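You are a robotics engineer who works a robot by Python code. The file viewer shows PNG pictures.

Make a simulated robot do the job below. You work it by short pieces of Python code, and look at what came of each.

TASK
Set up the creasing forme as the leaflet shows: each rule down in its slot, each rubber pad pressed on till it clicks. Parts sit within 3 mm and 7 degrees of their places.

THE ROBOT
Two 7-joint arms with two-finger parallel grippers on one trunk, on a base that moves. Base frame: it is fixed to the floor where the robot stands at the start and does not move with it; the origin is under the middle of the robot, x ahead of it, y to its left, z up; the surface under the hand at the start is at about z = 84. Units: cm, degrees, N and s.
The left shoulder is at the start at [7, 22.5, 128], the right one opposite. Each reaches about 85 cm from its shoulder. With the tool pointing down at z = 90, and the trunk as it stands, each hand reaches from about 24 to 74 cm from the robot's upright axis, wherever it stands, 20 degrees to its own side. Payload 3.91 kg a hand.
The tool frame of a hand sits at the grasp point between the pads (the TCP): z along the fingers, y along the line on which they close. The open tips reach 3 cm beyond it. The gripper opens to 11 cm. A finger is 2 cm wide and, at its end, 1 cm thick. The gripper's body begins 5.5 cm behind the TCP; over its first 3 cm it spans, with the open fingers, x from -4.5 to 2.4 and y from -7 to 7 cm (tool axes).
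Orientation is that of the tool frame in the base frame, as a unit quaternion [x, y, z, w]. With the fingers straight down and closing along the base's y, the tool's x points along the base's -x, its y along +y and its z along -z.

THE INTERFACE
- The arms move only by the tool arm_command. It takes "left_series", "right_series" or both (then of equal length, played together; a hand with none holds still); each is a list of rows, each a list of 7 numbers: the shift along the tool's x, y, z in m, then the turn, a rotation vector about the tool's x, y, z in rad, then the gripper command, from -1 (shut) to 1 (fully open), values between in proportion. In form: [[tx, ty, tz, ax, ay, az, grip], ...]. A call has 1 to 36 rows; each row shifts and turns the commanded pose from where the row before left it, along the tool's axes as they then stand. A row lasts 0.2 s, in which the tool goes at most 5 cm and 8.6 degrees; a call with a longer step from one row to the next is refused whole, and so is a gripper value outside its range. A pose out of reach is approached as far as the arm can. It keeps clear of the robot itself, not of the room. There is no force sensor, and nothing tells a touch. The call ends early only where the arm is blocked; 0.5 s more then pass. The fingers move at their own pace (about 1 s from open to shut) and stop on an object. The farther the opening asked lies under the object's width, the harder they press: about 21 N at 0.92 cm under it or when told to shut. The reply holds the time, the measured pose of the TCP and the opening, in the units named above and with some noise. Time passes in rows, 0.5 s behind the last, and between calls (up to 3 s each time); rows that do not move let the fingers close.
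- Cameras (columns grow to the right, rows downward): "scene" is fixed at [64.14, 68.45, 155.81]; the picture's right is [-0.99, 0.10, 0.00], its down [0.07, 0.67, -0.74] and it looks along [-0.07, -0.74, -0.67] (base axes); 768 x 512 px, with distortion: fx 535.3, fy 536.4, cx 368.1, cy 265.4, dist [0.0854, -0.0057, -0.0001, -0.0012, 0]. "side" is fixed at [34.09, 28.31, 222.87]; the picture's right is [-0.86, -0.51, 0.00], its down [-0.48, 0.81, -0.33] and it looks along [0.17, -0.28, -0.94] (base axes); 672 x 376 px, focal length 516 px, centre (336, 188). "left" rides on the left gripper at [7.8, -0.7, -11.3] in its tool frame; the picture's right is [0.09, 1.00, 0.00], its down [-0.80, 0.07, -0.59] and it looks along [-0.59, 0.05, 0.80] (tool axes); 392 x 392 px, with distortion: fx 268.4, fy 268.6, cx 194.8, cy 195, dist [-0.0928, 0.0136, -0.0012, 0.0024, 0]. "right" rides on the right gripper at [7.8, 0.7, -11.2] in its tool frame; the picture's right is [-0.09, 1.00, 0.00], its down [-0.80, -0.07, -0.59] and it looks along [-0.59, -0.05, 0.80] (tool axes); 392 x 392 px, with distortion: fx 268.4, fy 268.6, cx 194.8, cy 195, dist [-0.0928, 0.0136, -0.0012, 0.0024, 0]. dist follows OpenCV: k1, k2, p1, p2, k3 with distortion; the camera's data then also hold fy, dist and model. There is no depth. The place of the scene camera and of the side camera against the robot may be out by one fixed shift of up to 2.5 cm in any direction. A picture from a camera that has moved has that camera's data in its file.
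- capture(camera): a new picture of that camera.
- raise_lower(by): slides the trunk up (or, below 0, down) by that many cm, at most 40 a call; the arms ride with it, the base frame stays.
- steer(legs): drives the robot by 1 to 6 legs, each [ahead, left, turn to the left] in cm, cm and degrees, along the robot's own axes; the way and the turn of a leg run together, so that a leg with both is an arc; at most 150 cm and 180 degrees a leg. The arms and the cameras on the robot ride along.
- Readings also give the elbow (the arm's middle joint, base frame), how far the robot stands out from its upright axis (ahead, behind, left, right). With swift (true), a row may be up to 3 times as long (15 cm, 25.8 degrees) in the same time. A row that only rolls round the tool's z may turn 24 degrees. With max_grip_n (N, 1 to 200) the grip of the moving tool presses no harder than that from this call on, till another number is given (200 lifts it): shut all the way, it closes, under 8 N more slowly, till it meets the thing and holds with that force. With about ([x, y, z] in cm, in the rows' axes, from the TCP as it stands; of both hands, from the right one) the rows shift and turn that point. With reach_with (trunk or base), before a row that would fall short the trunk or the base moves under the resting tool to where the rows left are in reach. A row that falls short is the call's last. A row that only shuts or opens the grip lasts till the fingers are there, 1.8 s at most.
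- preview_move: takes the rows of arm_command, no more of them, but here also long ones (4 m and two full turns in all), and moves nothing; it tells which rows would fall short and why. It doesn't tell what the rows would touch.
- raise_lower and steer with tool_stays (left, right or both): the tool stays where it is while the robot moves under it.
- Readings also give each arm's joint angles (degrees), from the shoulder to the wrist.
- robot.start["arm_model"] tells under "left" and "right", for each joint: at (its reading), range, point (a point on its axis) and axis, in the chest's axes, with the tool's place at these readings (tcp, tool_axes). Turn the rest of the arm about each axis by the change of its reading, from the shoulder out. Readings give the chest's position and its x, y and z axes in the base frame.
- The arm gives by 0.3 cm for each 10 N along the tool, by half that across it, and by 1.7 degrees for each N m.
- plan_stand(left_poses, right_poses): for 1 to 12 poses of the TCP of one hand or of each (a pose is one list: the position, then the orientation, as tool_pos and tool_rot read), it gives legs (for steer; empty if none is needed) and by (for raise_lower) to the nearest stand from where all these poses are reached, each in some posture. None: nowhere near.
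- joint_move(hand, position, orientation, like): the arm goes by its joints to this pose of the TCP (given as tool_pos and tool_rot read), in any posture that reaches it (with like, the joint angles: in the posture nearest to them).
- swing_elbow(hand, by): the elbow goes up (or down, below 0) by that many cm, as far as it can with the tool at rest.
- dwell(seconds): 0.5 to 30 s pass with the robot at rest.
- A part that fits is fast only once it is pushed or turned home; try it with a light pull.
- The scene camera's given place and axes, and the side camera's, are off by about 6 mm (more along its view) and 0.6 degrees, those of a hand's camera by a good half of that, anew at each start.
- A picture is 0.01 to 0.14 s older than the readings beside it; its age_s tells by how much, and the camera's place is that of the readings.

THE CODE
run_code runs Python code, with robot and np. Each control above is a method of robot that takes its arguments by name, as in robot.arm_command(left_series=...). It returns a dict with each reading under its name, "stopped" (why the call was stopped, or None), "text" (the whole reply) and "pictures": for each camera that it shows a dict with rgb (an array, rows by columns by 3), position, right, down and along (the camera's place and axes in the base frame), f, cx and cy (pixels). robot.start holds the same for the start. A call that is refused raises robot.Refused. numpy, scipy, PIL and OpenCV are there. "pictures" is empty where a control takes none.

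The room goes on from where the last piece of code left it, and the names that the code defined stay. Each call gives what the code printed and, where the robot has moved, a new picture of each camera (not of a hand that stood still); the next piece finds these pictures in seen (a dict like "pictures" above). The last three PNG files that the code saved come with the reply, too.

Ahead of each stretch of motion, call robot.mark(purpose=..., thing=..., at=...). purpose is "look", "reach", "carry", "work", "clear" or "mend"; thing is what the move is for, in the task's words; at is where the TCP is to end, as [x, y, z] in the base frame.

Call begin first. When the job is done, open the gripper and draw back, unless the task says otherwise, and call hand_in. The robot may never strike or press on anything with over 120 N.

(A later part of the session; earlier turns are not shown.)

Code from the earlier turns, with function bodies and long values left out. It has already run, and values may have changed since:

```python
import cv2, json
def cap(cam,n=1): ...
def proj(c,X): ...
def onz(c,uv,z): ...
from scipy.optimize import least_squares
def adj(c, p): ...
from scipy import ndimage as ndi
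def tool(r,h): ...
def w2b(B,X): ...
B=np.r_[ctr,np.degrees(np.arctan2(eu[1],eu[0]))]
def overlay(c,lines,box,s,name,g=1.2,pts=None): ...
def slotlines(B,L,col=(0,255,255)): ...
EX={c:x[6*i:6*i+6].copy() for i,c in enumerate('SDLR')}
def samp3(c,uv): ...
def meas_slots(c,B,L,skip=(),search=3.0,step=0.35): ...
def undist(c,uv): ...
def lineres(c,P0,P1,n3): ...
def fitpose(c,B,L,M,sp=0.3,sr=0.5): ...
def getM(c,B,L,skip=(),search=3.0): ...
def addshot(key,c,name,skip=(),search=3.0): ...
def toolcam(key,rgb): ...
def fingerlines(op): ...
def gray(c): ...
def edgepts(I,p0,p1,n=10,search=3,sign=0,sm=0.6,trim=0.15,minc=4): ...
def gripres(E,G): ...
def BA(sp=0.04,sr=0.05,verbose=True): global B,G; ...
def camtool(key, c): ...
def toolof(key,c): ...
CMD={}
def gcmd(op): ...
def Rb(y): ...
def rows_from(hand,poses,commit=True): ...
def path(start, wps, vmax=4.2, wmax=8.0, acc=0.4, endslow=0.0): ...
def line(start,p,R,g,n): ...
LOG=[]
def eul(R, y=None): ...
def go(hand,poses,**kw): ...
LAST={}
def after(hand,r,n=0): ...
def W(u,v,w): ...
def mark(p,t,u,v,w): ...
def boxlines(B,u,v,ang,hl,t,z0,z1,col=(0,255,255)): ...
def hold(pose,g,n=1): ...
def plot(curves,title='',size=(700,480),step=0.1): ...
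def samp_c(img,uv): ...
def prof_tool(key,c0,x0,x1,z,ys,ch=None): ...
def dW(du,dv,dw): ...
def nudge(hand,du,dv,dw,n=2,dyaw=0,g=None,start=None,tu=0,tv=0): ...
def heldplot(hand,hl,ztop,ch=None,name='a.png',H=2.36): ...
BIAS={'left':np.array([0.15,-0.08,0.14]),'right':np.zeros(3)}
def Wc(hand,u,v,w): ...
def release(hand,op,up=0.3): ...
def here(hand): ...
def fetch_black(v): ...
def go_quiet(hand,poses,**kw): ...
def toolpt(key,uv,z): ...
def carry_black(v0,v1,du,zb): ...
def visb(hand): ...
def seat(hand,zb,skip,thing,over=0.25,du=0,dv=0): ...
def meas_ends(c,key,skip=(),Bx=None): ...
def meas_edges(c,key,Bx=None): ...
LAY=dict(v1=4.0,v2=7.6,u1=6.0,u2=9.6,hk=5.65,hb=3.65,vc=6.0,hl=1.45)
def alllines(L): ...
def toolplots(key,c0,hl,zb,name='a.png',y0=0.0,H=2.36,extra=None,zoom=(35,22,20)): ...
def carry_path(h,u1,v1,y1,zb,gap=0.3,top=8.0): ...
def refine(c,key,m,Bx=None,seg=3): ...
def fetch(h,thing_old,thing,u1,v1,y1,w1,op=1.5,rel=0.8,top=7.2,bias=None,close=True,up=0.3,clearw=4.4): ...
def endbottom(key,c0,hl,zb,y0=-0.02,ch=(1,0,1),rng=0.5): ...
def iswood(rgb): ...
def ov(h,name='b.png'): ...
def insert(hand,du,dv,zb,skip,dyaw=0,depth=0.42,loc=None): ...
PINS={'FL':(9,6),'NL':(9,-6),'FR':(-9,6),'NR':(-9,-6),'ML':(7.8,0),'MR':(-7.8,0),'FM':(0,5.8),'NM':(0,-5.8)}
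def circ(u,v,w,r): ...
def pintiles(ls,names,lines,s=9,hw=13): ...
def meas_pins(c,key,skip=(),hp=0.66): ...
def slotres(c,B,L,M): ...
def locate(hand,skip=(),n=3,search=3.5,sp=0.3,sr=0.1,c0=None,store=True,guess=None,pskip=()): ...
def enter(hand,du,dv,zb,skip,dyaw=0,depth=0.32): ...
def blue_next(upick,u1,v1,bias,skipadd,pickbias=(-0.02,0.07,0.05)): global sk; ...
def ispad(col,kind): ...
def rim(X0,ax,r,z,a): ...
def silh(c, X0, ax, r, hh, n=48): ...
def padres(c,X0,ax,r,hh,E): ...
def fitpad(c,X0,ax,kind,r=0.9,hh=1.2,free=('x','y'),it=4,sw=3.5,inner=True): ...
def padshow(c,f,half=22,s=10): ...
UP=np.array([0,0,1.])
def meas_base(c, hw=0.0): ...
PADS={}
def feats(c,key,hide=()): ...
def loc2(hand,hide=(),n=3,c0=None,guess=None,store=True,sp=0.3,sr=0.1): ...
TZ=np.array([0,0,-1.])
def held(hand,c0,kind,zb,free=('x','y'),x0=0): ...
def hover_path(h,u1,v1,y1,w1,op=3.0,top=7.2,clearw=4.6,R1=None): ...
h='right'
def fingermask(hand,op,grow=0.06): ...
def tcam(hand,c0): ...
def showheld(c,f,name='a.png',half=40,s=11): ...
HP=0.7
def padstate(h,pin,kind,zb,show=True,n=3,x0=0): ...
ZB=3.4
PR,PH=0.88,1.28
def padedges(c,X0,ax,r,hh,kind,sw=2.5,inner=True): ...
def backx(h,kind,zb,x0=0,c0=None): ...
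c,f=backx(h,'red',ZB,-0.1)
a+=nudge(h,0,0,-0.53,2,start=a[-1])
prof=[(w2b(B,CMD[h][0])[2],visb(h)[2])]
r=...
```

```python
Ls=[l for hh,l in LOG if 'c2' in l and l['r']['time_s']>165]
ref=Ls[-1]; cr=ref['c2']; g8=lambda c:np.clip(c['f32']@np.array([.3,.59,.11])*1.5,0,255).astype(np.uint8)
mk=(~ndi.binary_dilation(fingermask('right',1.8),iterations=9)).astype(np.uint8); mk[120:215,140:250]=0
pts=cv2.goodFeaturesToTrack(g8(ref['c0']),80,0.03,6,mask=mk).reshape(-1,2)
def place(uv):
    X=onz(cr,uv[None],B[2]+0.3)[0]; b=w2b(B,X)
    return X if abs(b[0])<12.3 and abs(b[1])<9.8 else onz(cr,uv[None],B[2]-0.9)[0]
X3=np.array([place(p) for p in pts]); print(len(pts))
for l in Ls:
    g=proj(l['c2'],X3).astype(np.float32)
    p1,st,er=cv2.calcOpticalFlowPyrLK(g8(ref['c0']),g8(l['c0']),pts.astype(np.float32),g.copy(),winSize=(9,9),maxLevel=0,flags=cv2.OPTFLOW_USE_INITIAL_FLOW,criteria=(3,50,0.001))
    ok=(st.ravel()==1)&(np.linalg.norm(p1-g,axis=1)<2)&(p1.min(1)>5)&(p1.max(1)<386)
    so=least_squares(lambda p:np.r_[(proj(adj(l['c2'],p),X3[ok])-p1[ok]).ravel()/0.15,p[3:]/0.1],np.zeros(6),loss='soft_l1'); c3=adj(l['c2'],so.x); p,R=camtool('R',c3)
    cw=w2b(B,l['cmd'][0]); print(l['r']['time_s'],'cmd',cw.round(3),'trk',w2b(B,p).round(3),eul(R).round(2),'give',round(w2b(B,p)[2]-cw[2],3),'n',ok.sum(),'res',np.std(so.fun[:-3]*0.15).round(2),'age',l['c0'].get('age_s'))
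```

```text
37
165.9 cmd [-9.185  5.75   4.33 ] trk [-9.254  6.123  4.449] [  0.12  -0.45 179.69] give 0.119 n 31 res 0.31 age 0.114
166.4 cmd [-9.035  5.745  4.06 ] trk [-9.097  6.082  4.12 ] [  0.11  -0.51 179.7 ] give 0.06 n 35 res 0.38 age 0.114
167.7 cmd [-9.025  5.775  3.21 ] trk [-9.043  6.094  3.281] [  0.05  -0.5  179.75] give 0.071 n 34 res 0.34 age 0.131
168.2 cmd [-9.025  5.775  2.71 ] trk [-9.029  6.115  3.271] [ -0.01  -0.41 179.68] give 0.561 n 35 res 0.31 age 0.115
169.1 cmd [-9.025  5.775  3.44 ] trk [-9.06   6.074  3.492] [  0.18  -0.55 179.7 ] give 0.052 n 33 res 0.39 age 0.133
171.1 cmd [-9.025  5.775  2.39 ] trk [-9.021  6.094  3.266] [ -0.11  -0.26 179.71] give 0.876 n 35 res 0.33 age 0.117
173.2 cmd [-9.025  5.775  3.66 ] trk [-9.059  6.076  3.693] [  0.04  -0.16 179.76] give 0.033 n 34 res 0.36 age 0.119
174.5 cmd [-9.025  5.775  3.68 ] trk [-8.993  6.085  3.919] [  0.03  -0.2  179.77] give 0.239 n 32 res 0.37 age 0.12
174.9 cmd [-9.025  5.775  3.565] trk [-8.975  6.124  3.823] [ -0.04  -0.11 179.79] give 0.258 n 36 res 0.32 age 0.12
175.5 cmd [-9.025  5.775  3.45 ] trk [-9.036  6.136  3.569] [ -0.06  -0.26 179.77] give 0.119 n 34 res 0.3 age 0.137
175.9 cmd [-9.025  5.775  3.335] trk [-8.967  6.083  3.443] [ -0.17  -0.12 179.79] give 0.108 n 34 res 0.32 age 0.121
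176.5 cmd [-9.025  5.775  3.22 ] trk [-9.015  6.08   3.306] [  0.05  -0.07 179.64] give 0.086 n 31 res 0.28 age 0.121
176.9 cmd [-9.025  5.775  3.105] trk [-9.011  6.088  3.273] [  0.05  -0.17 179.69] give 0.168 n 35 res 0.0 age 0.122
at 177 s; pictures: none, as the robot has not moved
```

```python
a=nudge(h,0,0,-0.55,2); a+=hold(a[-1],-1,2); a+=nudge(h,0,0,0.5,2,start=a[-1]); a+=hold(a[-1],-1)+hold(a[-1],gcmd(2.4))+hold(a[-1],gcmd(2.4),2)
r=go(h,a); c2=loc2(h,('FR',))
def padworld(h,pin,kind,show='a.png'):
    c=dict(LAST[h]['c2']); c['mask']=fingermask(h,LAST[h]['r'][h+'_opening']); c['back']='only'; out={}
    f=fitpad(c,W(*PINS[pin],0),UP,kind,PR,PH,free=('z',),it=6,sw=5); 
    print('  pad height if on the pin axis',w2b(B,f['X']).round(3)[2],'n',len(f['E']),'res',round(f['res'],2))
    if show: showheld(c,f,show)
    return w2b(B,f['X'])[2]
padworld(h,'FR','red')
```

```text
right t=179.6 rows=10 stopped=None open=2.4 q=[92.3, 17.7, -116.9, 78.3, -64.5, 7.1, -27.9] chest z=128.15
  cmd [-9.025  5.775  3.055] [   0.    0. -180.]  read [-8.924  5.656  3.284] [ -0.11   0.02 179.77]  camrd [-9.078  5.748  3.323] [  0.03  -0.07 179.69]
  vis [-8.932  5.989  3.282] [  0.02  -0.07 179.69] vis-cmd [0.093 0.214 0.227] res 0.031 pFM eR(1) rkF1+(6) rkF2+(3)
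  pad height if on the pin axis -0.081 n 25 res 0.18
at 180 s; pictures: scene, right, side, a.png
```

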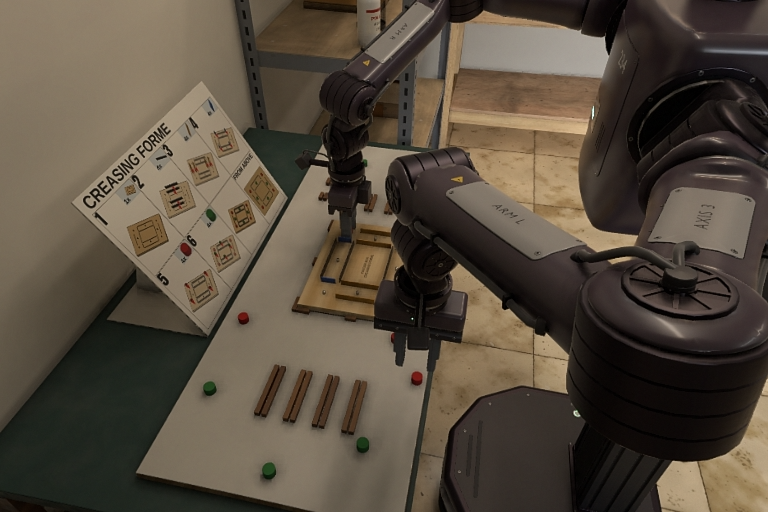

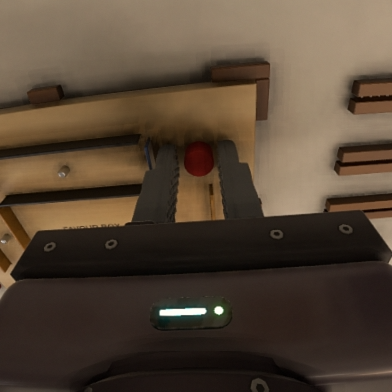

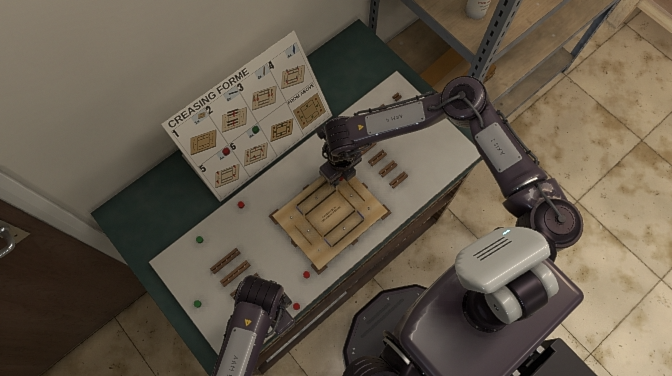

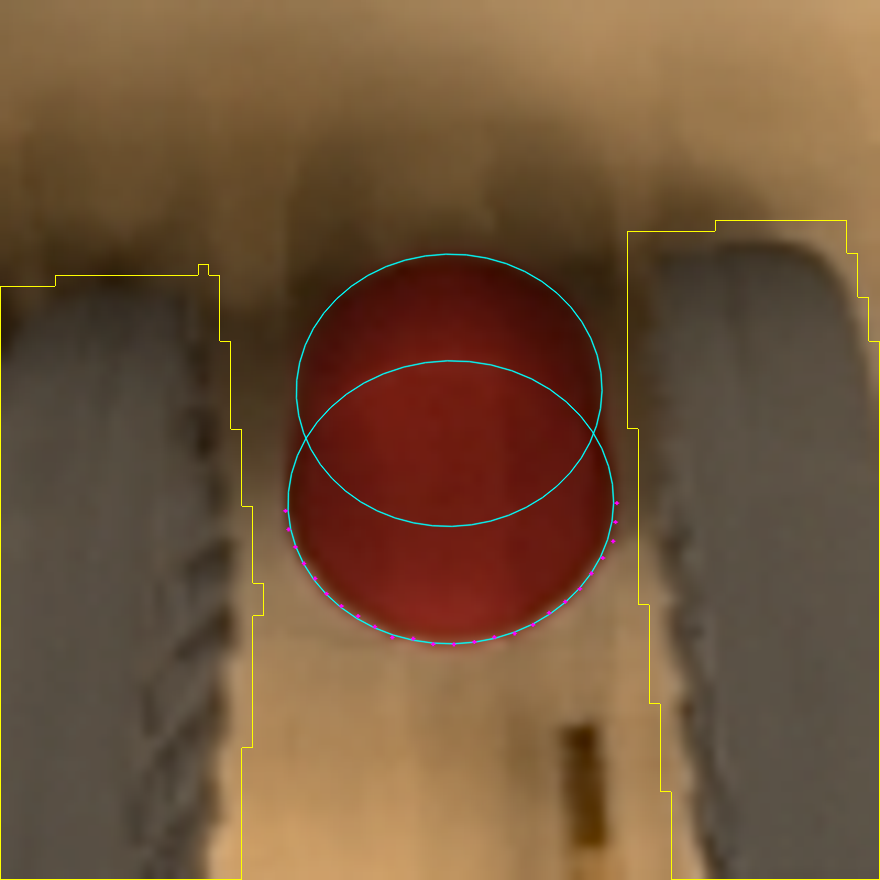

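```python
mark('mend','red pad',-9,6.05,3.73)
a=nudge(h,0,-0.02,0.63,2); a+=hold(a[-1],a[-1][2])+hold(a[-1],-1); r=go(h,a); loc2(h,('FR',)); padworld(h,'FR','red',None); print(backx(h,'red',3.73,-0.05)[1]['X'].round(3))
mark('work','red pad',-9,6.05,3.73)
a=nudge(h,0,0,-0.7,3); a+=hold(a[-1],-1); r=go(h,a); loc2(h,('FR',)); padworld(h,'FR','red'); print(backx(h,'red',3.73,-0.05)[1]['X'].round(3))
```

```text
right t=181.1 rows=4 stopped=None open=1.71 q=[94.3, 17.5, -118.4, 79.2, -64.0, 8.8, -26.9] chest z=127.92
  cmd [-9.025  5.755  3.685] [   0.    0. -180.]  read [-9.169  5.866  3.914] [ -0.11   0.02 179.64]  camrd [-9.075  5.82   3.827] [ -0.1   -0.11 179.59]
  vis [-9.007  6.101  3.818] [ -0.11  -0.09 179.64] vis-cmd [0.018 0.346 0.133] res 0.069 pFM eR(2) rkF1+(6) rkF2+(4)
  pad height if on the pin axis -0.084 n 13 res 0.08
[ 0.013 -0.025  3.73 ]
right t=182.0 rows=4 stopped=None open=1.71 q=[94.1, 17.2, -118.4, 78.7, -64.0, 8.7, -27.0] chest z=128.02
  cmd [-9.025  5.755  2.985] [   0.    0. -180.]  read [-9.163  5.853  3.904] [ -0.09   0.13 179.76]  camrd [-9.099  5.734  3.712] [ -0.26   0.06 179.63]
  vis [-8.991  6.107  3.828] [ -0.26   0.07 179.65] vis-cmd [0.034 0.352 0.843] res 0.059 pFM eR(2) rkF1+(6) rkF2+(4)
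  pad height if on the pin axis -0.096 n 13 res 0.09
[ 0.011 -0.025  3.73 ]
at 182 s; pictures: scene, right, side, a.png
```

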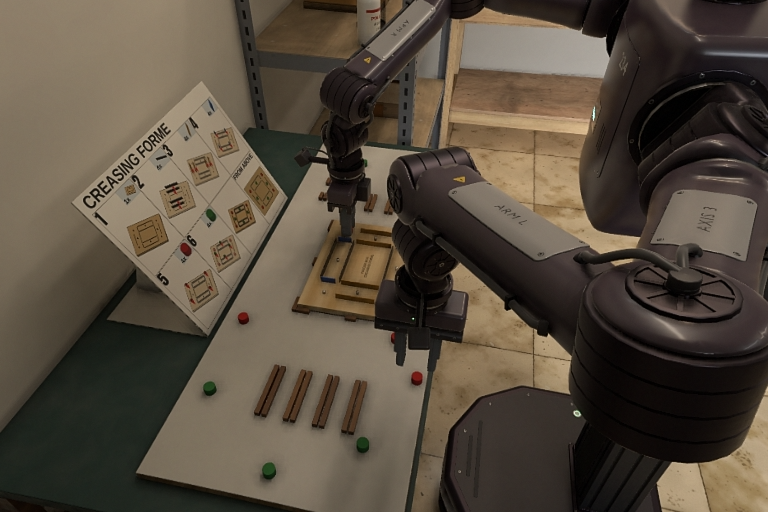

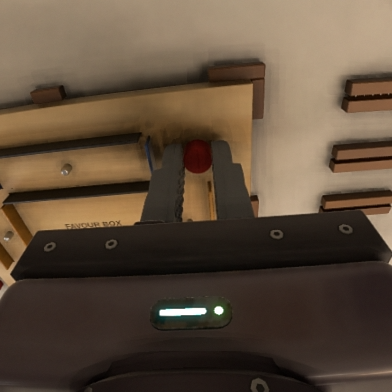

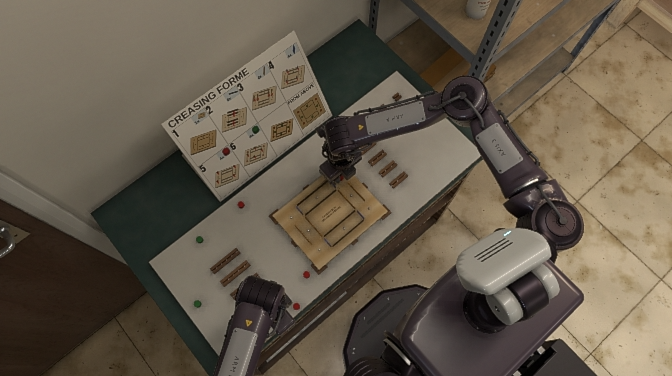

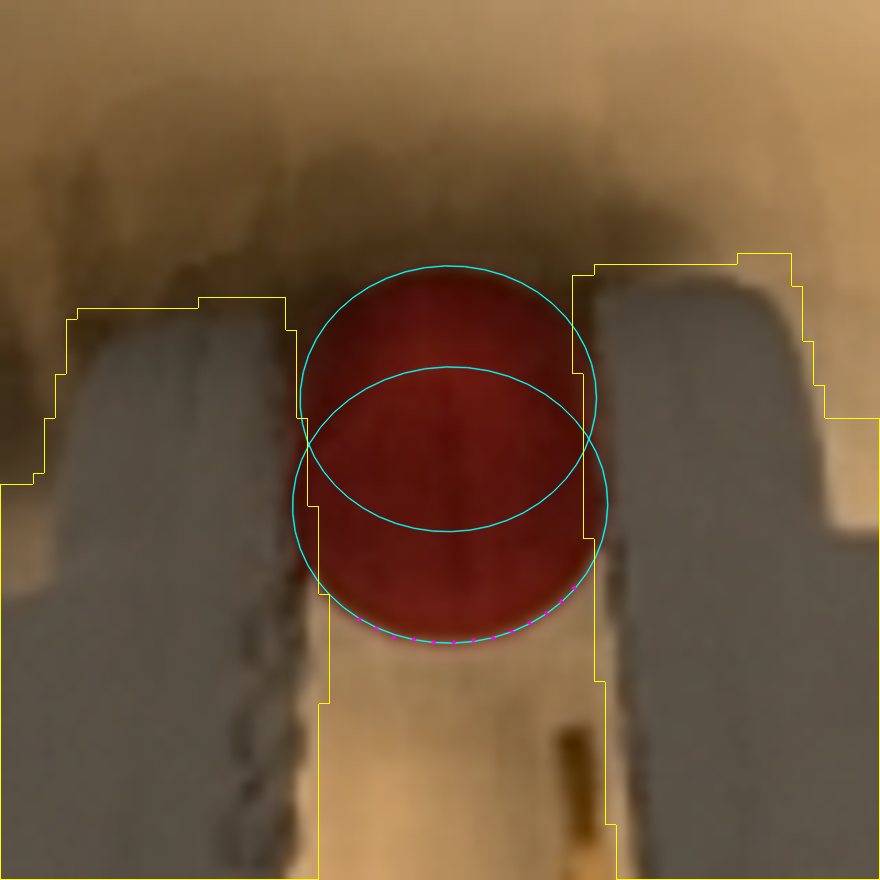

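```python
go_quiet(h,nudge(h,0,0,0.66,2))
a=hold(CMD[h],-1,3); a+=nudge(h,0,0,0.35,3,start=a[-1]); a+=hold(a[-1],-1); r=go(h,a,max_grip_n=1)
loc2(h,('FR',)); padworld(h,'FR','red'); print(backx(h,'red',3.73,-0.05)[1]['X'].round(3))
```

```text
(t 182.6 open 1.71 stopped None [-9.16  5.87  3.9 ] )
right t=184.1 rows=7 stopped=None open=1.79 q=[94.5, 17.5, -118.2, 79.5, -64.3, 8.5, -26.7] chest z=127.87
  cmd [-9.025  5.755  3.995] [   0.    0. -180.]  read [-9.059  5.944  4.044] [ -0.21   0.15 179.64]  camrd [-8.966  5.765  3.957] [ -0.21  -0.05 179.64]
  vis [-8.989  6.067  3.935] [ -0.22  -0.02 179.65] vis-cmd [ 0.036  0.312 -0.06 ] res 0.081 pFM eR(2) rkF1+(6) rkF2+(5)
  pad height if on the pin axis -0.059 n 14 res 0.11
[ 0.099 -0.025  3.73 ]
at 184 s; pictures: scene, side, a.png
```

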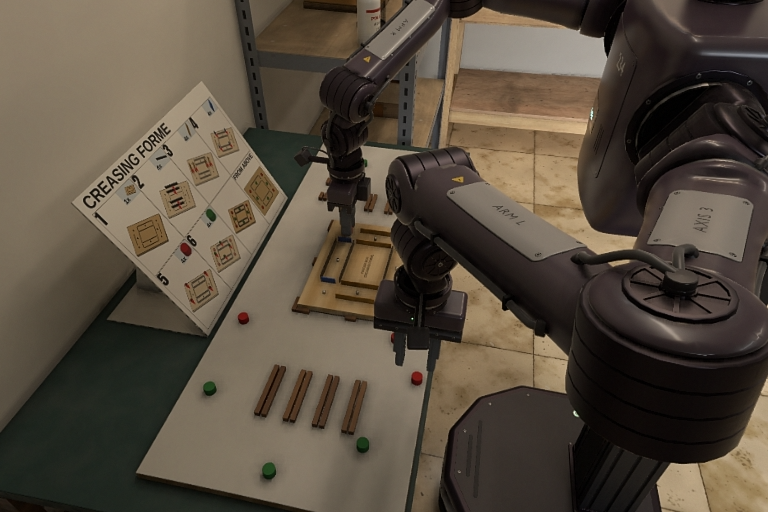

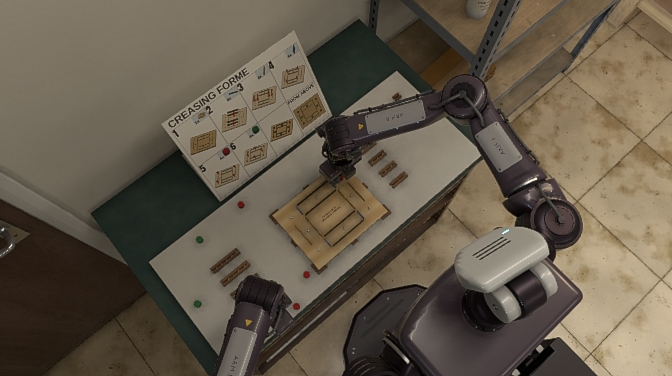

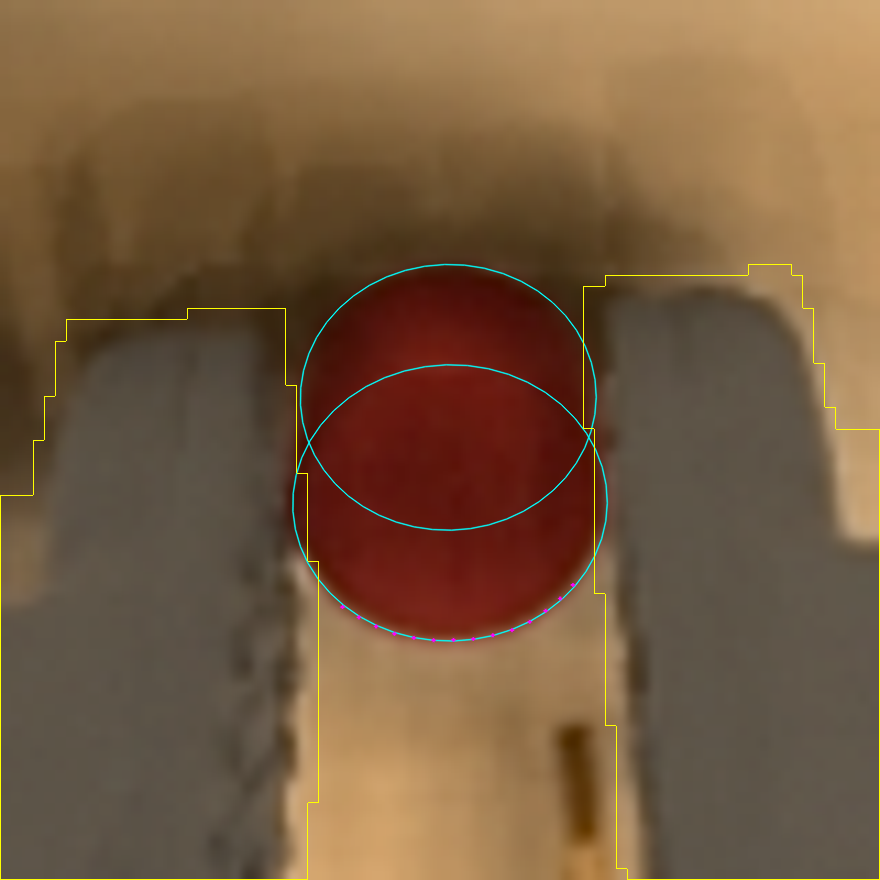

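```python
for hd in ('left','right'):
    d=np.array([[w2b(B,l['vis'][0])-w2b(B,tool(l['r'],hd)[0]), w2b(B,l['vis'][0])-w2b(B,toolof(hd[0].upper(),l['c0'])[0])] for hh,l in LOG if hh==hd and 'c2' in l and 'c0' in l and abs(w2b(B,l['vis'][0])[0])<12]); print(hd,len(d),d.mean(0).round(3).tolist(),d.std(0).round(3).tolist())
PADS['FR']='red'
def letgo(h,thing):
    u0,v0,w0=here(h); mark('clear',thing,u0,v0,5.7); go_quiet(h,hold(CMD[h],gcmd(2.4),2))
letgo(h,'red pad')
BIAS[h]=np.array([-0.05,0.08,0.07]); ps=hover_path(h,-36.8,9.25,90,4.3,clearw=5.0); mark('reach','green pad',-36.8,9.25,4.3); r=go(h,ps,max_grip_n=200)
PR,PH=0.88,1.24
c0=cap(h,3); LAST[h]['c0']=c0; c,f=held(h,c0,'green',5.8); showheld(c,f)
S=cap('scene',4); cS=adj(S,EX['S']); D=cap('side',4); cD=adj(D,EX['D'])
for c_,nm in((cS,'S'),(cD,'D')):
  for (u,v),kind in(((15.7,-8.75),'red'),((23.1,-13.45),'red'),((17.1,18.35),'red')):
    f=fitpad(c_,W(u,v,-1.5),UP,kind,PR,PH,sw=2,inner=False); print(nm,None if f is None else (w2b(B,f['X']).round(2),len(f['E']),round(f['res'],2)))
  f=fitpad(c_,W(-9,6,0),UP,'red',PR,PH,sw=2,inner=False); print(nm,'FR',None if f is None else (w2b(B,f['X']).round(2),len(f['E']),round(f['res'],2)))
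```

```text
left 17 [[0.192, 0.13, 0.027], [0.085, 0.022, -0.021]] [[0.072, 0.075, 0.085], [0.079, 0.078, 0.08]]
right 46 [[0.15, 0.278, 0.019], [0.07, 0.323, 0.073]] [[0.067, 0.073, 0.067], [0.073, 0.06, 0.067]]
  (t 185.4 open 2.35 stopped None [-9.07  5.87  4.17] )
right t=189.7 rows=16 stopped=None open=3.0 q=[90.0, 46.3, -111.8, 66.7, -69.5, 8.4, 22.3] chest z=127.8
  cmd [-36.75   9.17   4.23] [ 0.  0. 90.]  read [-36.894   9.15    4.294] [ 0.09  0.07 89.84]  camrd [-36.726   9.104   4.209] [ 0.25  0.07 89.87]
  pad in tool [-0.077  0.087  5.8  ] r 0.88 h 1.24 n 60 res 0.15
S (array([15.8 , -8.78, -1.5 ]), 13, np.float64(0.12))
S (array([ 23.09, -13.46,  -1.5 ]), 48, np.float64(0.09))
S (array([17.14, 18.35, -1.5 ]), 48, np.float64(0.08))
S FR (array([-9.04,  6.04,  0.  ]), 48, np.float64(0.05))
D (array([15.77, -8.77, -1.5 ]), 48, np.float64(0.16))
D (array([ 23.07, -13.48,  -1.5 ]), 48, np.float64(0.15))
D (array([17.16, 18.34, -1.5 ]), 48, np.float64(0.13))
D FR (array([-8.95,  6.01,  0.  ]), 48, np.float64(0.12))
at 190 s; pictures: scene, right, side, a.png
```

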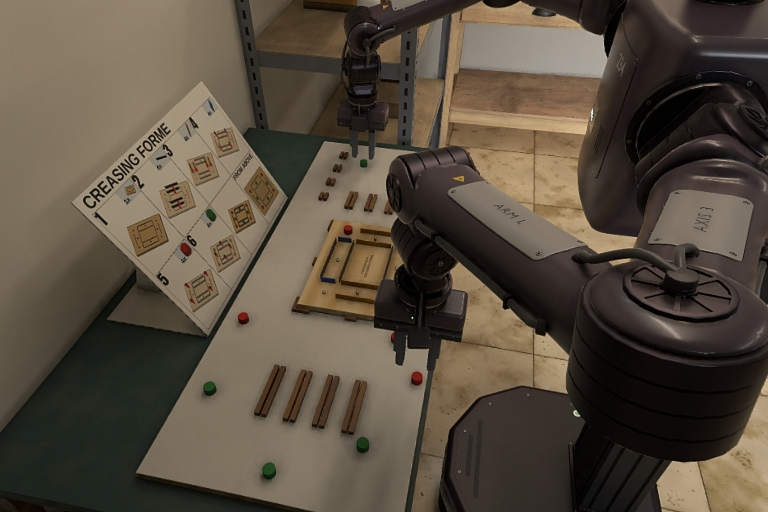

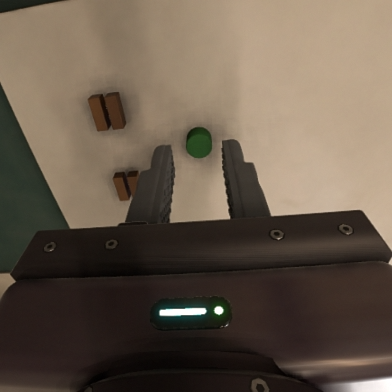

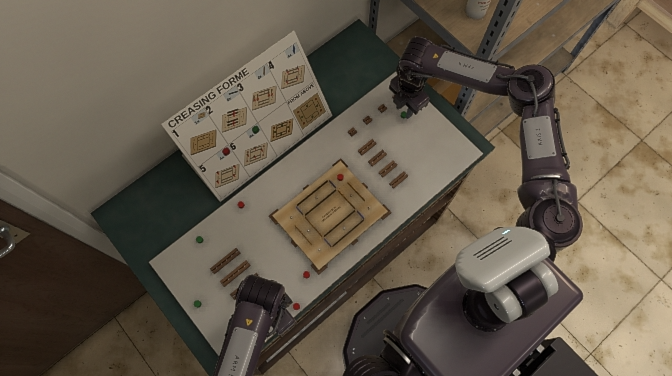

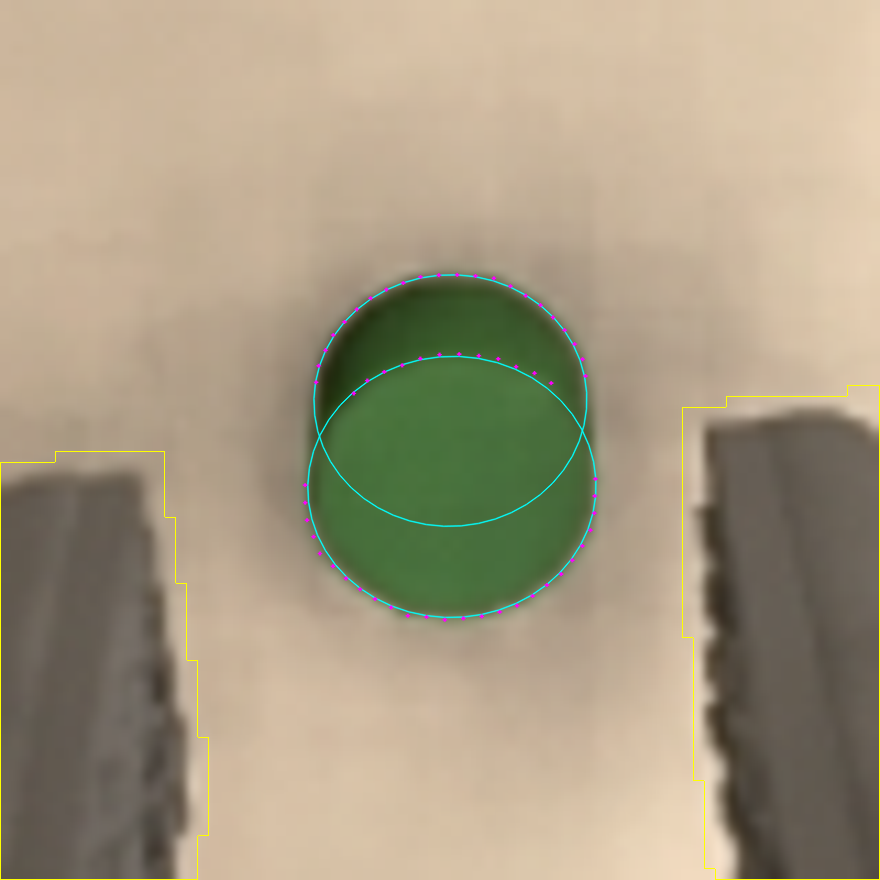

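```python
PHB=1.195
def backx(h,kind,zb,x0=0,c0=None):
    c=tcam(h,c0 or LAST[h]['c0']); c['back']='only'; f=fitpad(c,[x0,0.027 if h=='left' else -0.025,zb],TZ,kind,PR,PHB,free=('x',),it=6,sw=5); return c,f
def padworld(h,pin,kind,show='a.png'):
    c=dict(LAST[h]['c2']); c['mask']=fingermask(h,LAST[h]['r'][h+'_opening']); c['back']='only'
    f=fitpad(c,W(*PINS[pin],0),UP,kind,PR,PHB,free=('z',),it=6,sw=5)
    print('  pad height if on the pin axis',w2b(B,f['X']).round(3)[2],'n',len(f['E']),'res',round(f['res'],2))
    if show: showheld(c,f,show)
    return w2b(B,f['X'])[2]
def pickz(h):
    l=LAST[h]; a=w2b(B,tool(l['r'],h)[0])[2]+(0.027 if h=='left' else 0.019); b=w2b(B,toolof(h[0].upper(),l['c'])[0])[2]+(-0.021 if h=='left' else 0.073); c_=here(h)[2]
    print('  heights',round(a,2),round(b,2),round(c_,2)); return (a+b+c_)/3+1.5
h='left'; BIAS[h]=np.array([0.16,0.05,0.12]); R0=CMD[h][1]; g=gcmd(3.0); tu,tv=15.78,-8.77
ps=path(CMD[h],[(Wc(h,17.6,-9.45,7.5),R0,g),(Wc(h,tu,tv,4.3),R0,g)],vmax=3.6,acc=0.45); ps+=line(ps[-1],Wc(h,tu,tv,2.9),R0,g,2); ps+=line(ps[-1],Wc(h,tu,tv,2.2),R0,g,2); ps+=hold(ps[-1],g)+hold(ps[-1],-1)
old=list(CMD[h]); CMD[h]=list(ps[-1]); ps2=carry_path(h,-9,-6,-180,3.7+HP,gap=0.35,top=7.4); CMD[h]=old
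print(len(ps),len(ps2)); pv=robot.preview_move(left_series=rows_from(h,ps+ps2,False)); print(pv['text'][:300])
if 'every row' in pv['text']:
    mark('reach','red pad',tu,tv,2.2); r=go(h,ps); ZB=pickz(h); LAST[h]['c0']=cap(h,3); c,f=backx(h,'red',ZB); print(ZB,f['X'].round(3),f['res']); held(h,LAST[h]['c0'],'red',ZB); showheld(c,f); loc2(h,c0=LAST[h]['c0'])
```

```text
12 19
every row is in reach
left t=193.0 rows=12 stopped=None open=1.7 q=[94.7, 38.3, -122.5, 115.2, -61.4, -9.1, 73.6] chest z=128.23
  cmd [15.62 -8.82  2.08] [  0.   0. -90.]  read [15.427 -8.944  2.034] [  0.09   0.07 -89.91]  camrd [15.59  -8.954  2.189] [  0.12   0.12 -89.96]
  heights 2.06 2.17 2.2
3.6429672068327066 [-0.052  0.027  3.643] 0.0666711521077949
  pad in tool [-0.021  0.015  3.643] r 0.88 h 1.24 n 36 res 0.28
  no features
numpy/_core/_methods.py:222: RuntimeWarning: Degrees of freedom <= 0 for slice
  ret = _var(a, axis=axis, dtype=dtype, out=out, ddof=ddof,
numpy/_core/_methods.py:180: RuntimeWarning: invalid value encountered in divide
  arrmean = um.true_divide(arrmean, div, out=arrmean,
numpy/_core/_methods.py:214: RuntimeWarning: invalid value encountered in scalar divide
  ret = ret.dtype.type(ret / rcount)
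  vis [15.78  -8.77   2.195] [  0.12   0.12 -89.96] vis-cmd [0.16  0.05  0.115] res nan
at 193 s; pictures: scene, left, side, a.png
```

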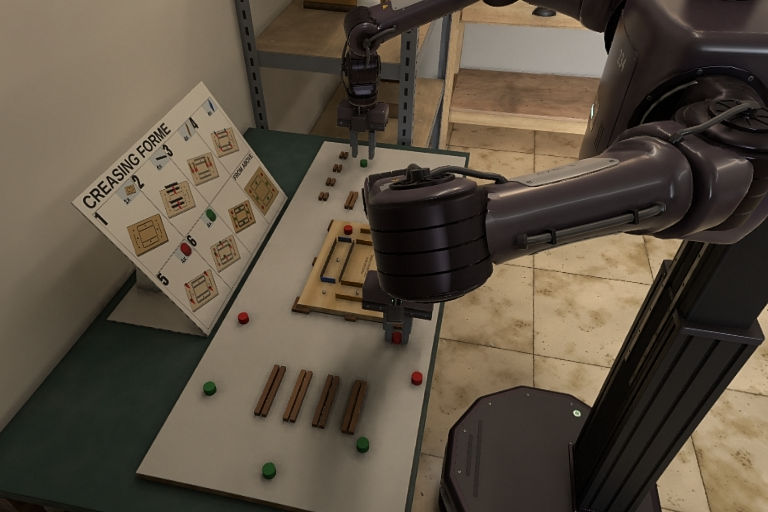

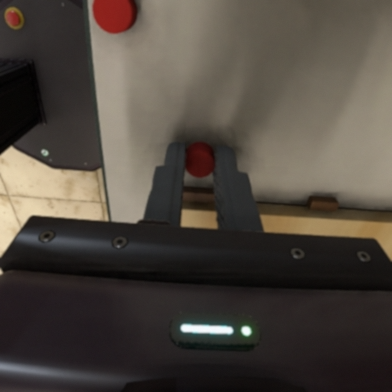

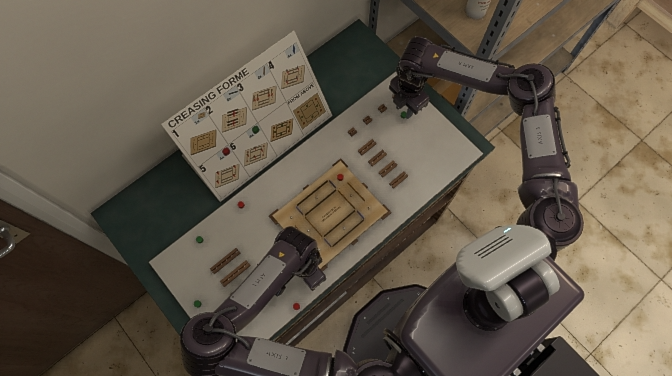

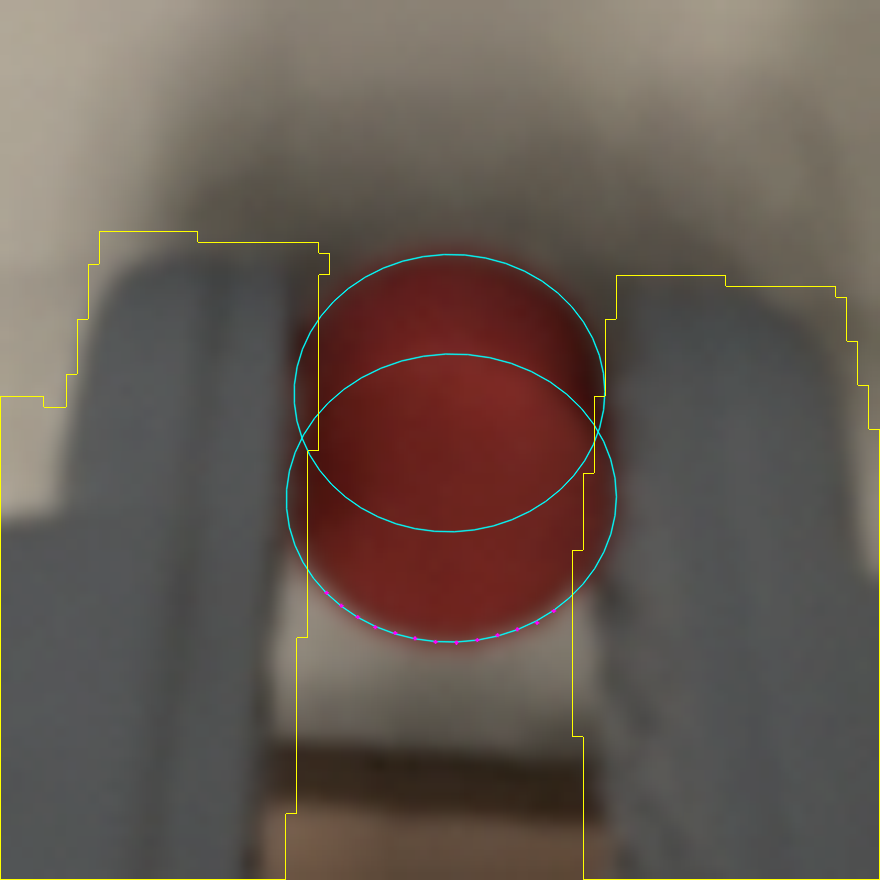

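```python
def padstate(h,pin,kind,zb,show=True,n=3,x0=0):
    c2=loc2(h,(pin,),n=n); c,f=backx(h,kind,zb,x0); p,R=LAST[h]['vis']; X=f['X'].copy()
    q=w2b(B,p+R@X); e=np.r_[PINS[pin],0]-q; print('  pad x',X[0].round(3),'n',len(f['E']),'res',round(f['res'],2),'pad bottom at',q.round(3),'to go',e[:2].round(3))
    if show:
        showheld(c,f,half=36,s=8); overlay(c2,slotlines(B,LAY)+[(circ(*PINS[pin],0,0.9),(255,255,0))],(0,0,392,250),3.0,'b.png',1.2,pts=np.vstack([v[:,:2] for v in LAST[h]['m'].values()]))
    return q,e,f
def carry_pad(h,pin,kind,yaw,zb,x,bias,gap=0.35,top=7.4):
    old=BIAS[h].copy(); here0=here(h); BIAS[h]=np.array(bias,float); R=Rb(yaw); t=w2b(B,W(*PINS[pin],0)-R@np.array([x,0.027 if h=='left' else -0.025,0]))
    ps=carry_path(h,t[0],t[1],yaw,zb+HP,gap=gap,top=top); mark('carry',kind+' pad',t[0],t[1],zb); r=go(h,ps)
    return padstate(h,pin,kind,zb,x0=x)
q,e,f=carry_pad(h,'NR','red',-180,ZB,-0.05,(0.1,0.15,0.13))
```

```text
left t=197.1 rows=19 stopped=None open=1.7 q=[99.9, -9.8, -120.9, 85.3, -58.1, 12.0, 6.0] chest z=128.03
  cmd [-9.073 -6.1    4.563] [   0.    0. -180.]  read [-9.251 -6.264  4.574] [   0.      0.   -179.89]  camrd [-9.294 -6.066  4.643] [  -0.15    0.09 -179.76]
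  vis [-8.993 -6.     4.621] [  -0.11    0.06 -179.88] vis-cmd [0.08  0.1   0.058] res 0.071 pMR pNM eN(5) eR(5) rkN2+(5)
  pad x -0.055 n 13 res 0.07 pad bottom at [-9.027 -6.051  0.978] to go [0.027 0.051]
at 197 s; pictures: scene, left, side, a.png, b.png
```

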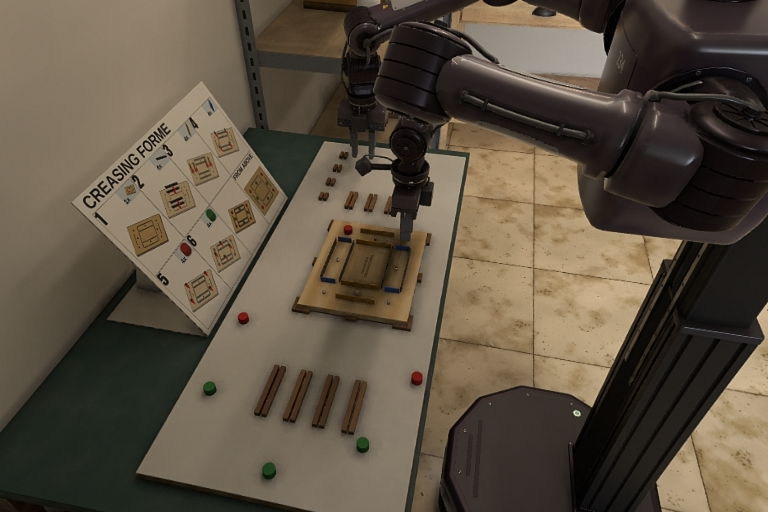

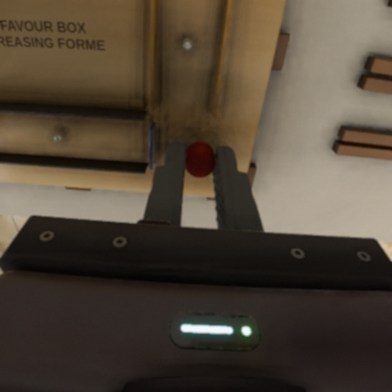

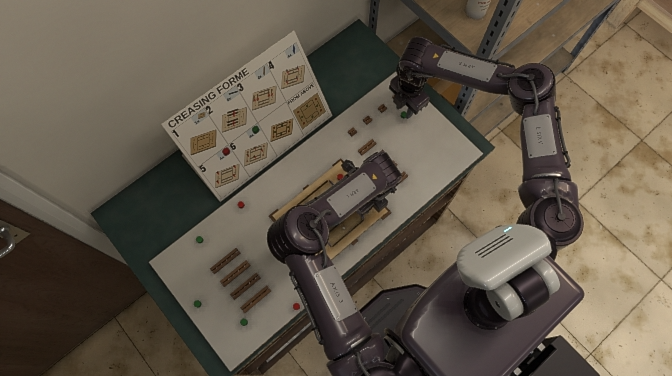

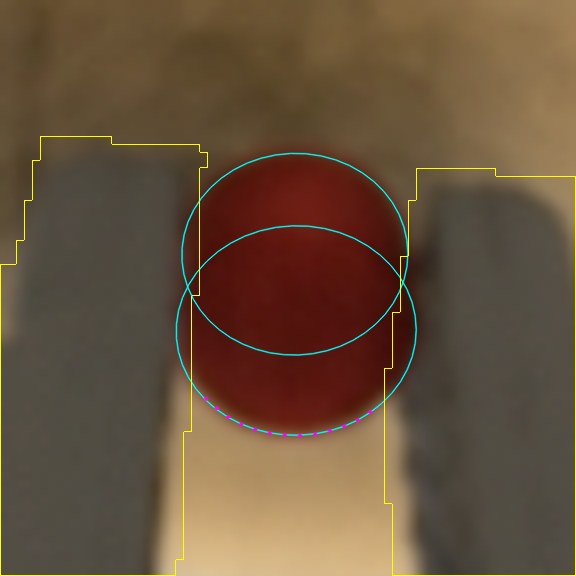

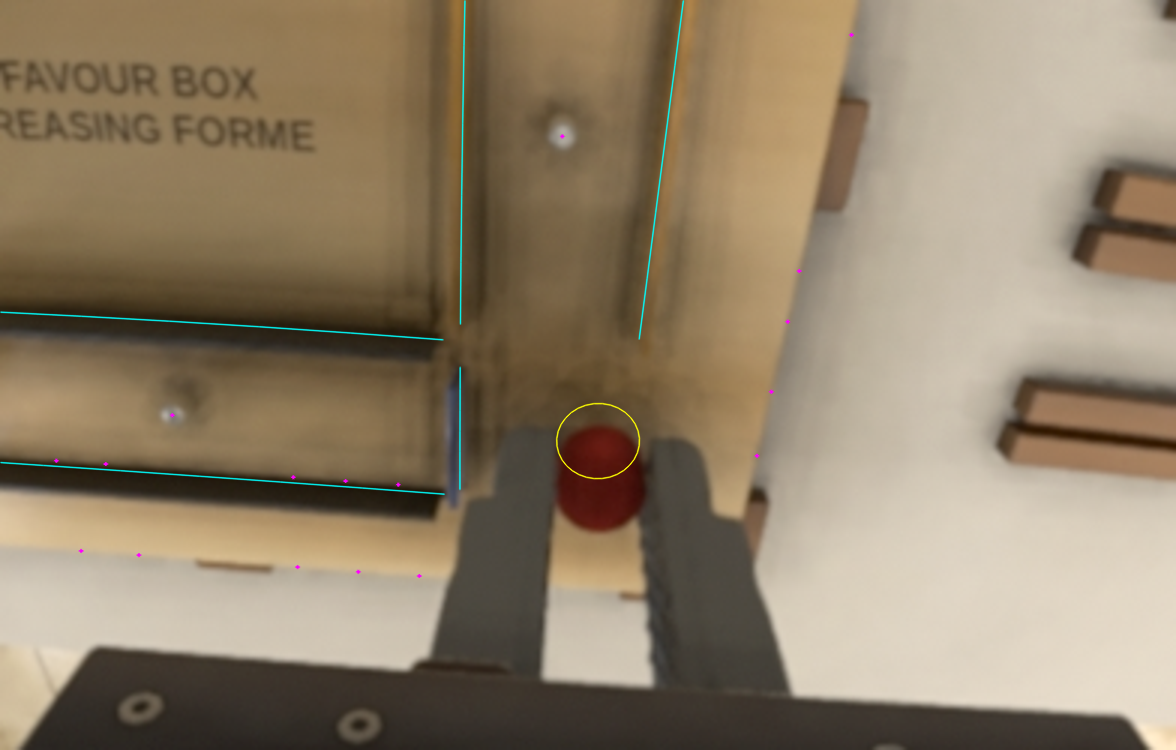

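```python
def enter_pad(h,pin,kind,zb,q,e,x0=0,to=0.27):
    w0=visb(h)[2]; b0=w0-w2b(B,CMD[h][0])[2]; dz=max(q[2]-0.8,np.sqrt(max(0,0.12**2-e[0]**2-e[1]**2)))
    a=nudge(h,e[0],e[1],-dz,1); a+=hold(a[-1],-1); a+=nudge(h,0,0,-(q[2]-dz-to),2,start=a[-1]); a+=hold(a[-1],-1); go(h,a)
    q2,e2,f=padstate(h,pin,kind,zb,show=False,n=2,x0=x0); hb=visb(h)[2]-w2b(B,CMD[h][0])[2]-b0; print('  held back',round(hb,3))
    return q2[2]<0.47 and hb<0.17, q2, b0
def press_pad(h,pin,kind,zb,q,over=0.7):
    u,v,w=visb(h); mark('work',kind+' pad',u,v,zb)
    a=nudge(h,0,0,-(q[2]+over),3); a+=hold(a[-1],-1,2); a+=nudge(h,0,0,over-0.15,2,start=a[-1]); go(h,a); loc2(h,(pin,),n=2); w1=visb(h)[2]; z1=padworld(h,pin,kind,None); x1=backx(h,kind,zb)[1]['X'][0]
    a=hold(CMD[h],-1,2); a+=nudge(h,0,0,0.5,3,start=a[-1]); a+=hold(a[-1],-1); go(h,a,max_grip_n=1); loc2(h,(pin,),n=2); z2=padworld(h,pin,kind); x2=backx(h,kind,zb)[1]['X'][0]
    print('  pressed: hand',round(w1,3),'pad',round(z1,3),'x',round(x1,3),'| pulled: hand',round(visb(h)[2],3),'pad',round(z2,3),'x',round(x2,3))
    return abs(z2-z1)<0.1 and z1<0.17
ok,q2,b0=enter_pad(h,'NR','red',ZB,q,e*[1,0.9,1],-0.05); print(ok)
if ok: print('fast',press_pad(h,'NR','red',ZB,q2))
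```

```text
left t=198.3 rows=5 stopped=None open=1.7 q=[99.0, -10.2, -121.5, 84.4, -57.7, 11.7, 5.5] chest z=128.03
  cmd [-9.046 -6.054  3.855] [   0.    0. -180.]  read [-9.146 -6.11   3.884] [  0.11  -0.02 180.  ]  camrd [-9.177 -6.039  3.935] [  -0.03   -0.01 -179.86]
  vis [-8.996 -5.942  3.909] [   0.01   -0.04 -179.97] vis-cmd [0.05  0.113 0.054] res 0.075 pMR pNM eN(5) eR(5) rkN2+(5)
  pad x -0.058 n 13 res 0.08 pad bottom at [-9.022 -6.002  0.266] to go [0.022 0.002]
  held back -0.004
True
left t=199.9 rows=7 stopped=None open=1.68 q=[98.5, -10.6, -121.8, 83.6, -57.7, 11.8, 5.2] chest z=128.02
  cmd [-9.046 -6.054  3.439] [   0.    0. -180.]  read [-9.229 -6.103  3.534] [   0.21   -0.15 -179.89]  camrd [-9.236 -6.02   3.66 ] [   0.09   -0.2  -179.81]
  vis [-9.005 -5.97   3.489] [   0.12   -0.22 -179.93] vis-cmd [0.041 0.084 0.05 ] res 0.07 pMR pNM eN(5) eR(5) rkN2+(4)
  pad height if on the pin axis -0.033 n 13 res 0.14
left t=201.2 rows=6 stopped=None open=1.77 q=[99.0, -10.1, -121.3, 84.5, -57.9, 11.6, 5.6] chest z=128.0
  cmd [-9.046 -6.054  3.939] [   0.    0. -180.]  read [-9.212 -6.024  4.014] [   0.21   -0.15 -179.89]  camrd [-9.199 -5.929  3.992] [  -0.01    0.09 -179.84]
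  vis [-8.993 -5.907  3.815] [   0.04    0.05 -179.95] vis-cmd [ 0.053  0.148 -0.124] res 0.071 pMR pNM eN(5) eR(5) rkN2+(5)
  pad height if on the pin axis -0.042 n 14 res 0.15
  pressed: hand 3.489 pad -0.033 x -0.095 | pulled: hand 3.815 pad -0.042 x 0.04
fast True
at 201 s; pictures: scene, left, side, a.png
```

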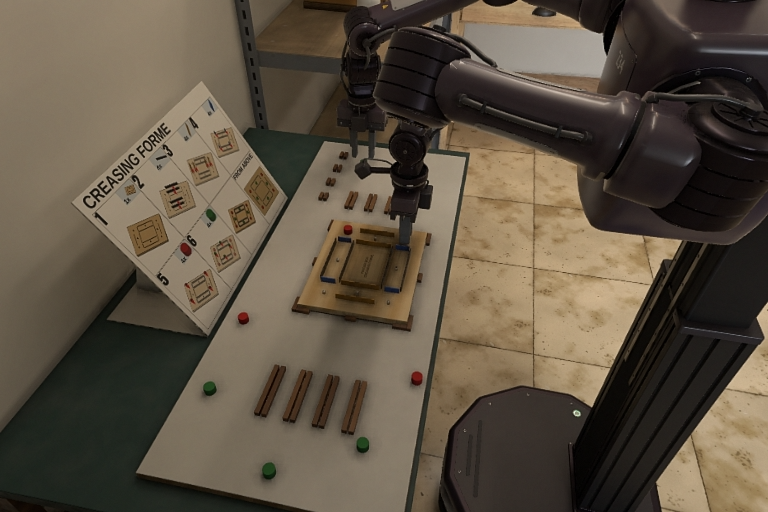

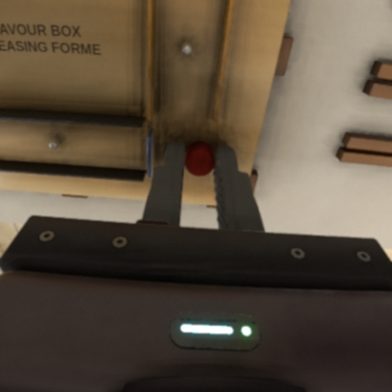

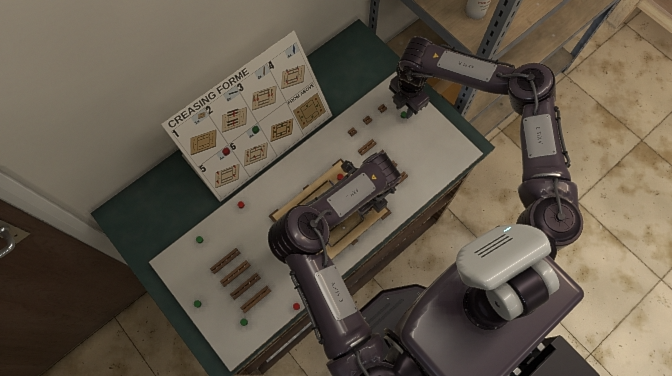

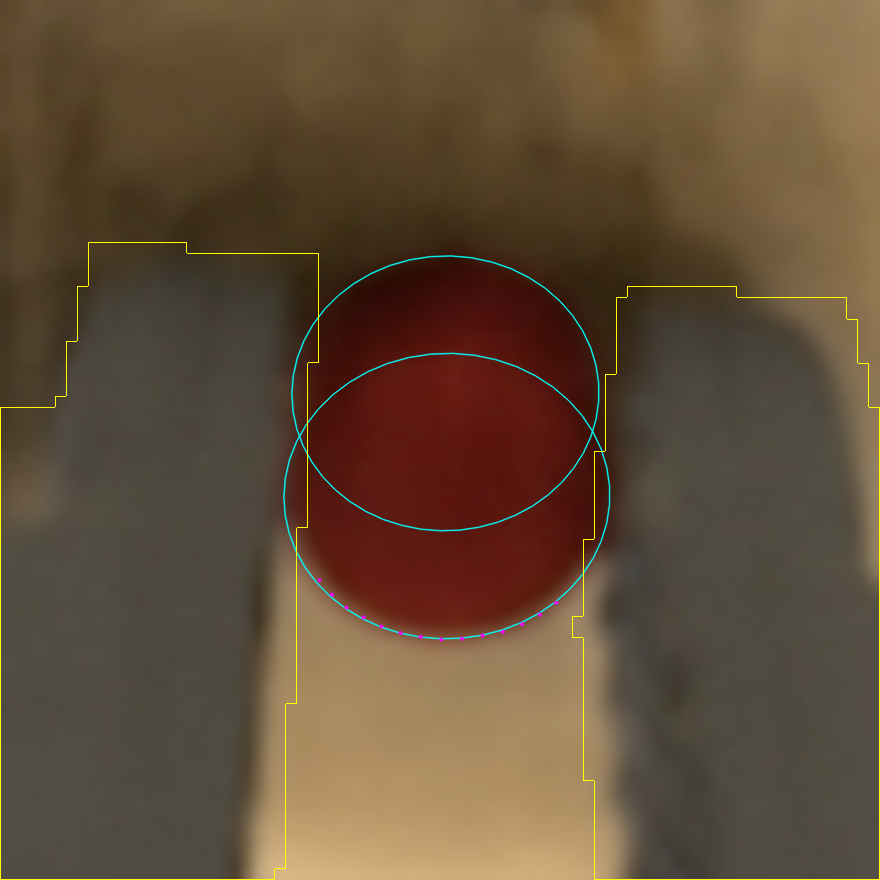

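```python
PADS['NR']='red'
def findpad(u,v,kind):
    out=[]
    for nm,key in (('scene','S'),('side','D')):
        c=adj(cap(nm,3),EX[key]); f=fitpad(c,W(u,v,-1.5),UP,kind,PR,PH,sw=2,inner=False)
        if f is not None and len(f['E'])>=30 and f['res']<0.3: out.append(w2b(B,f['X'])[:2]); print('  ',nm,out[-1].round(2),len(f['E']))
    return np.mean(out,0) if out else None
def pick_path(h,u,v,yaw,w=2.25):
    ps=hover_path(h,u,v,yaw,w,clearw=5.0,top=7.4); return ps+hold(ps[-1],ps[-1][2])+hold(ps[-1],-1)
def pick_pad(h,old,kind,uv,yaw,bias,w=2.25):
    bk=BIAS[h].copy(); BIAS[h]=np.array(bias,float); pv=robot.preview_move(**{h+'_series':rows_from(h,pick_path(h,uv[0],uv[1],yaw,w),False)})['text']; BIAS[h]=bk
    assert 'every row' in pv, pv
    letgo(h,old+' pad'); BIAS[h]=np.array(bias,float); mark('reach',kind+' pad',uv[0],uv[1],w); r=go(h,pick_path(h,uv[0],uv[1],yaw,w),max_grip_n=200)
    zb=pickz(h); LAST[h]['c0']=cap(h,3); c,f=backx(h,kind,zb); print('  zb',round(zb,3),'x',f['X'][0].round(3),'res',round(f['res'],2)); showheld(c,f,'c.png',half=36,s=8)
    assert 1.6<r[h+'_opening']<1.85 and abs(f['X'][0])<0.4
    return zb,f['X'][0]
uv=findpad(23.08,-13.47,'red'); assert uv is not None
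ZB,x=pick_pad(h,'red','red',uv,-180,(0.1,0.1,0.08))
q,e,f=carry_pad(h,'NL','red',-180,ZB,x,(0.09,0.1,0.07))
```

```text
scene [ 23.09 -13.46] 48
   side [ 23.07 -13.48] 48
  (t 202.8 open 2.22 stopped None [-9.13 -6.23  4.  ] )
left t=207.0 rows=18 stopped=None open=1.72 q=[96.1, 57.3, -125.8, 125.8, -62.5, -14.8, -26.2] chest z=127.63
  cmd [ 22.98  -13.572   2.17 ] [   0.    0. -180.]  read [ 22.907 -13.799   2.134] [  0.   0. 180.]  camrd [ 22.824 -13.519   2.264] [   0.06    0.07 -179.94]
  heights 2.16 2.24 2.25
  zb 3.718 x -0.128 res 0.36
left t=209.7 rows=13 stopped=None open=1.72 q=[93.9, 27.2, -114.2, 107.6, -67.4, -3.5, -11.1] chest z=128.06
  cmd [ 8.937 -5.972  4.698] [   0.    0. -180.]  read [ 8.933 -5.982  4.744] [ -0.11   0.02 180.  ]  camrd [ 8.867 -5.969  4.856] [  -0.2    -0.   -179.98]
  vis [ 8.981 -5.73   4.851] [ -0.13   0.03 179.87] vis-cmd [0.044 0.241 0.153] res 0.121 pML pNM eN(6) eL(4) rkN1+(4) rkN2+(6)
  pad x -0.124 n 13 res 0.08 pad bottom at [ 8.946 -5.853  1.133] to go [ 0.054 -0.147]
at 210 s; pictures: scene, left, side, c.png, a.png, b.png
```

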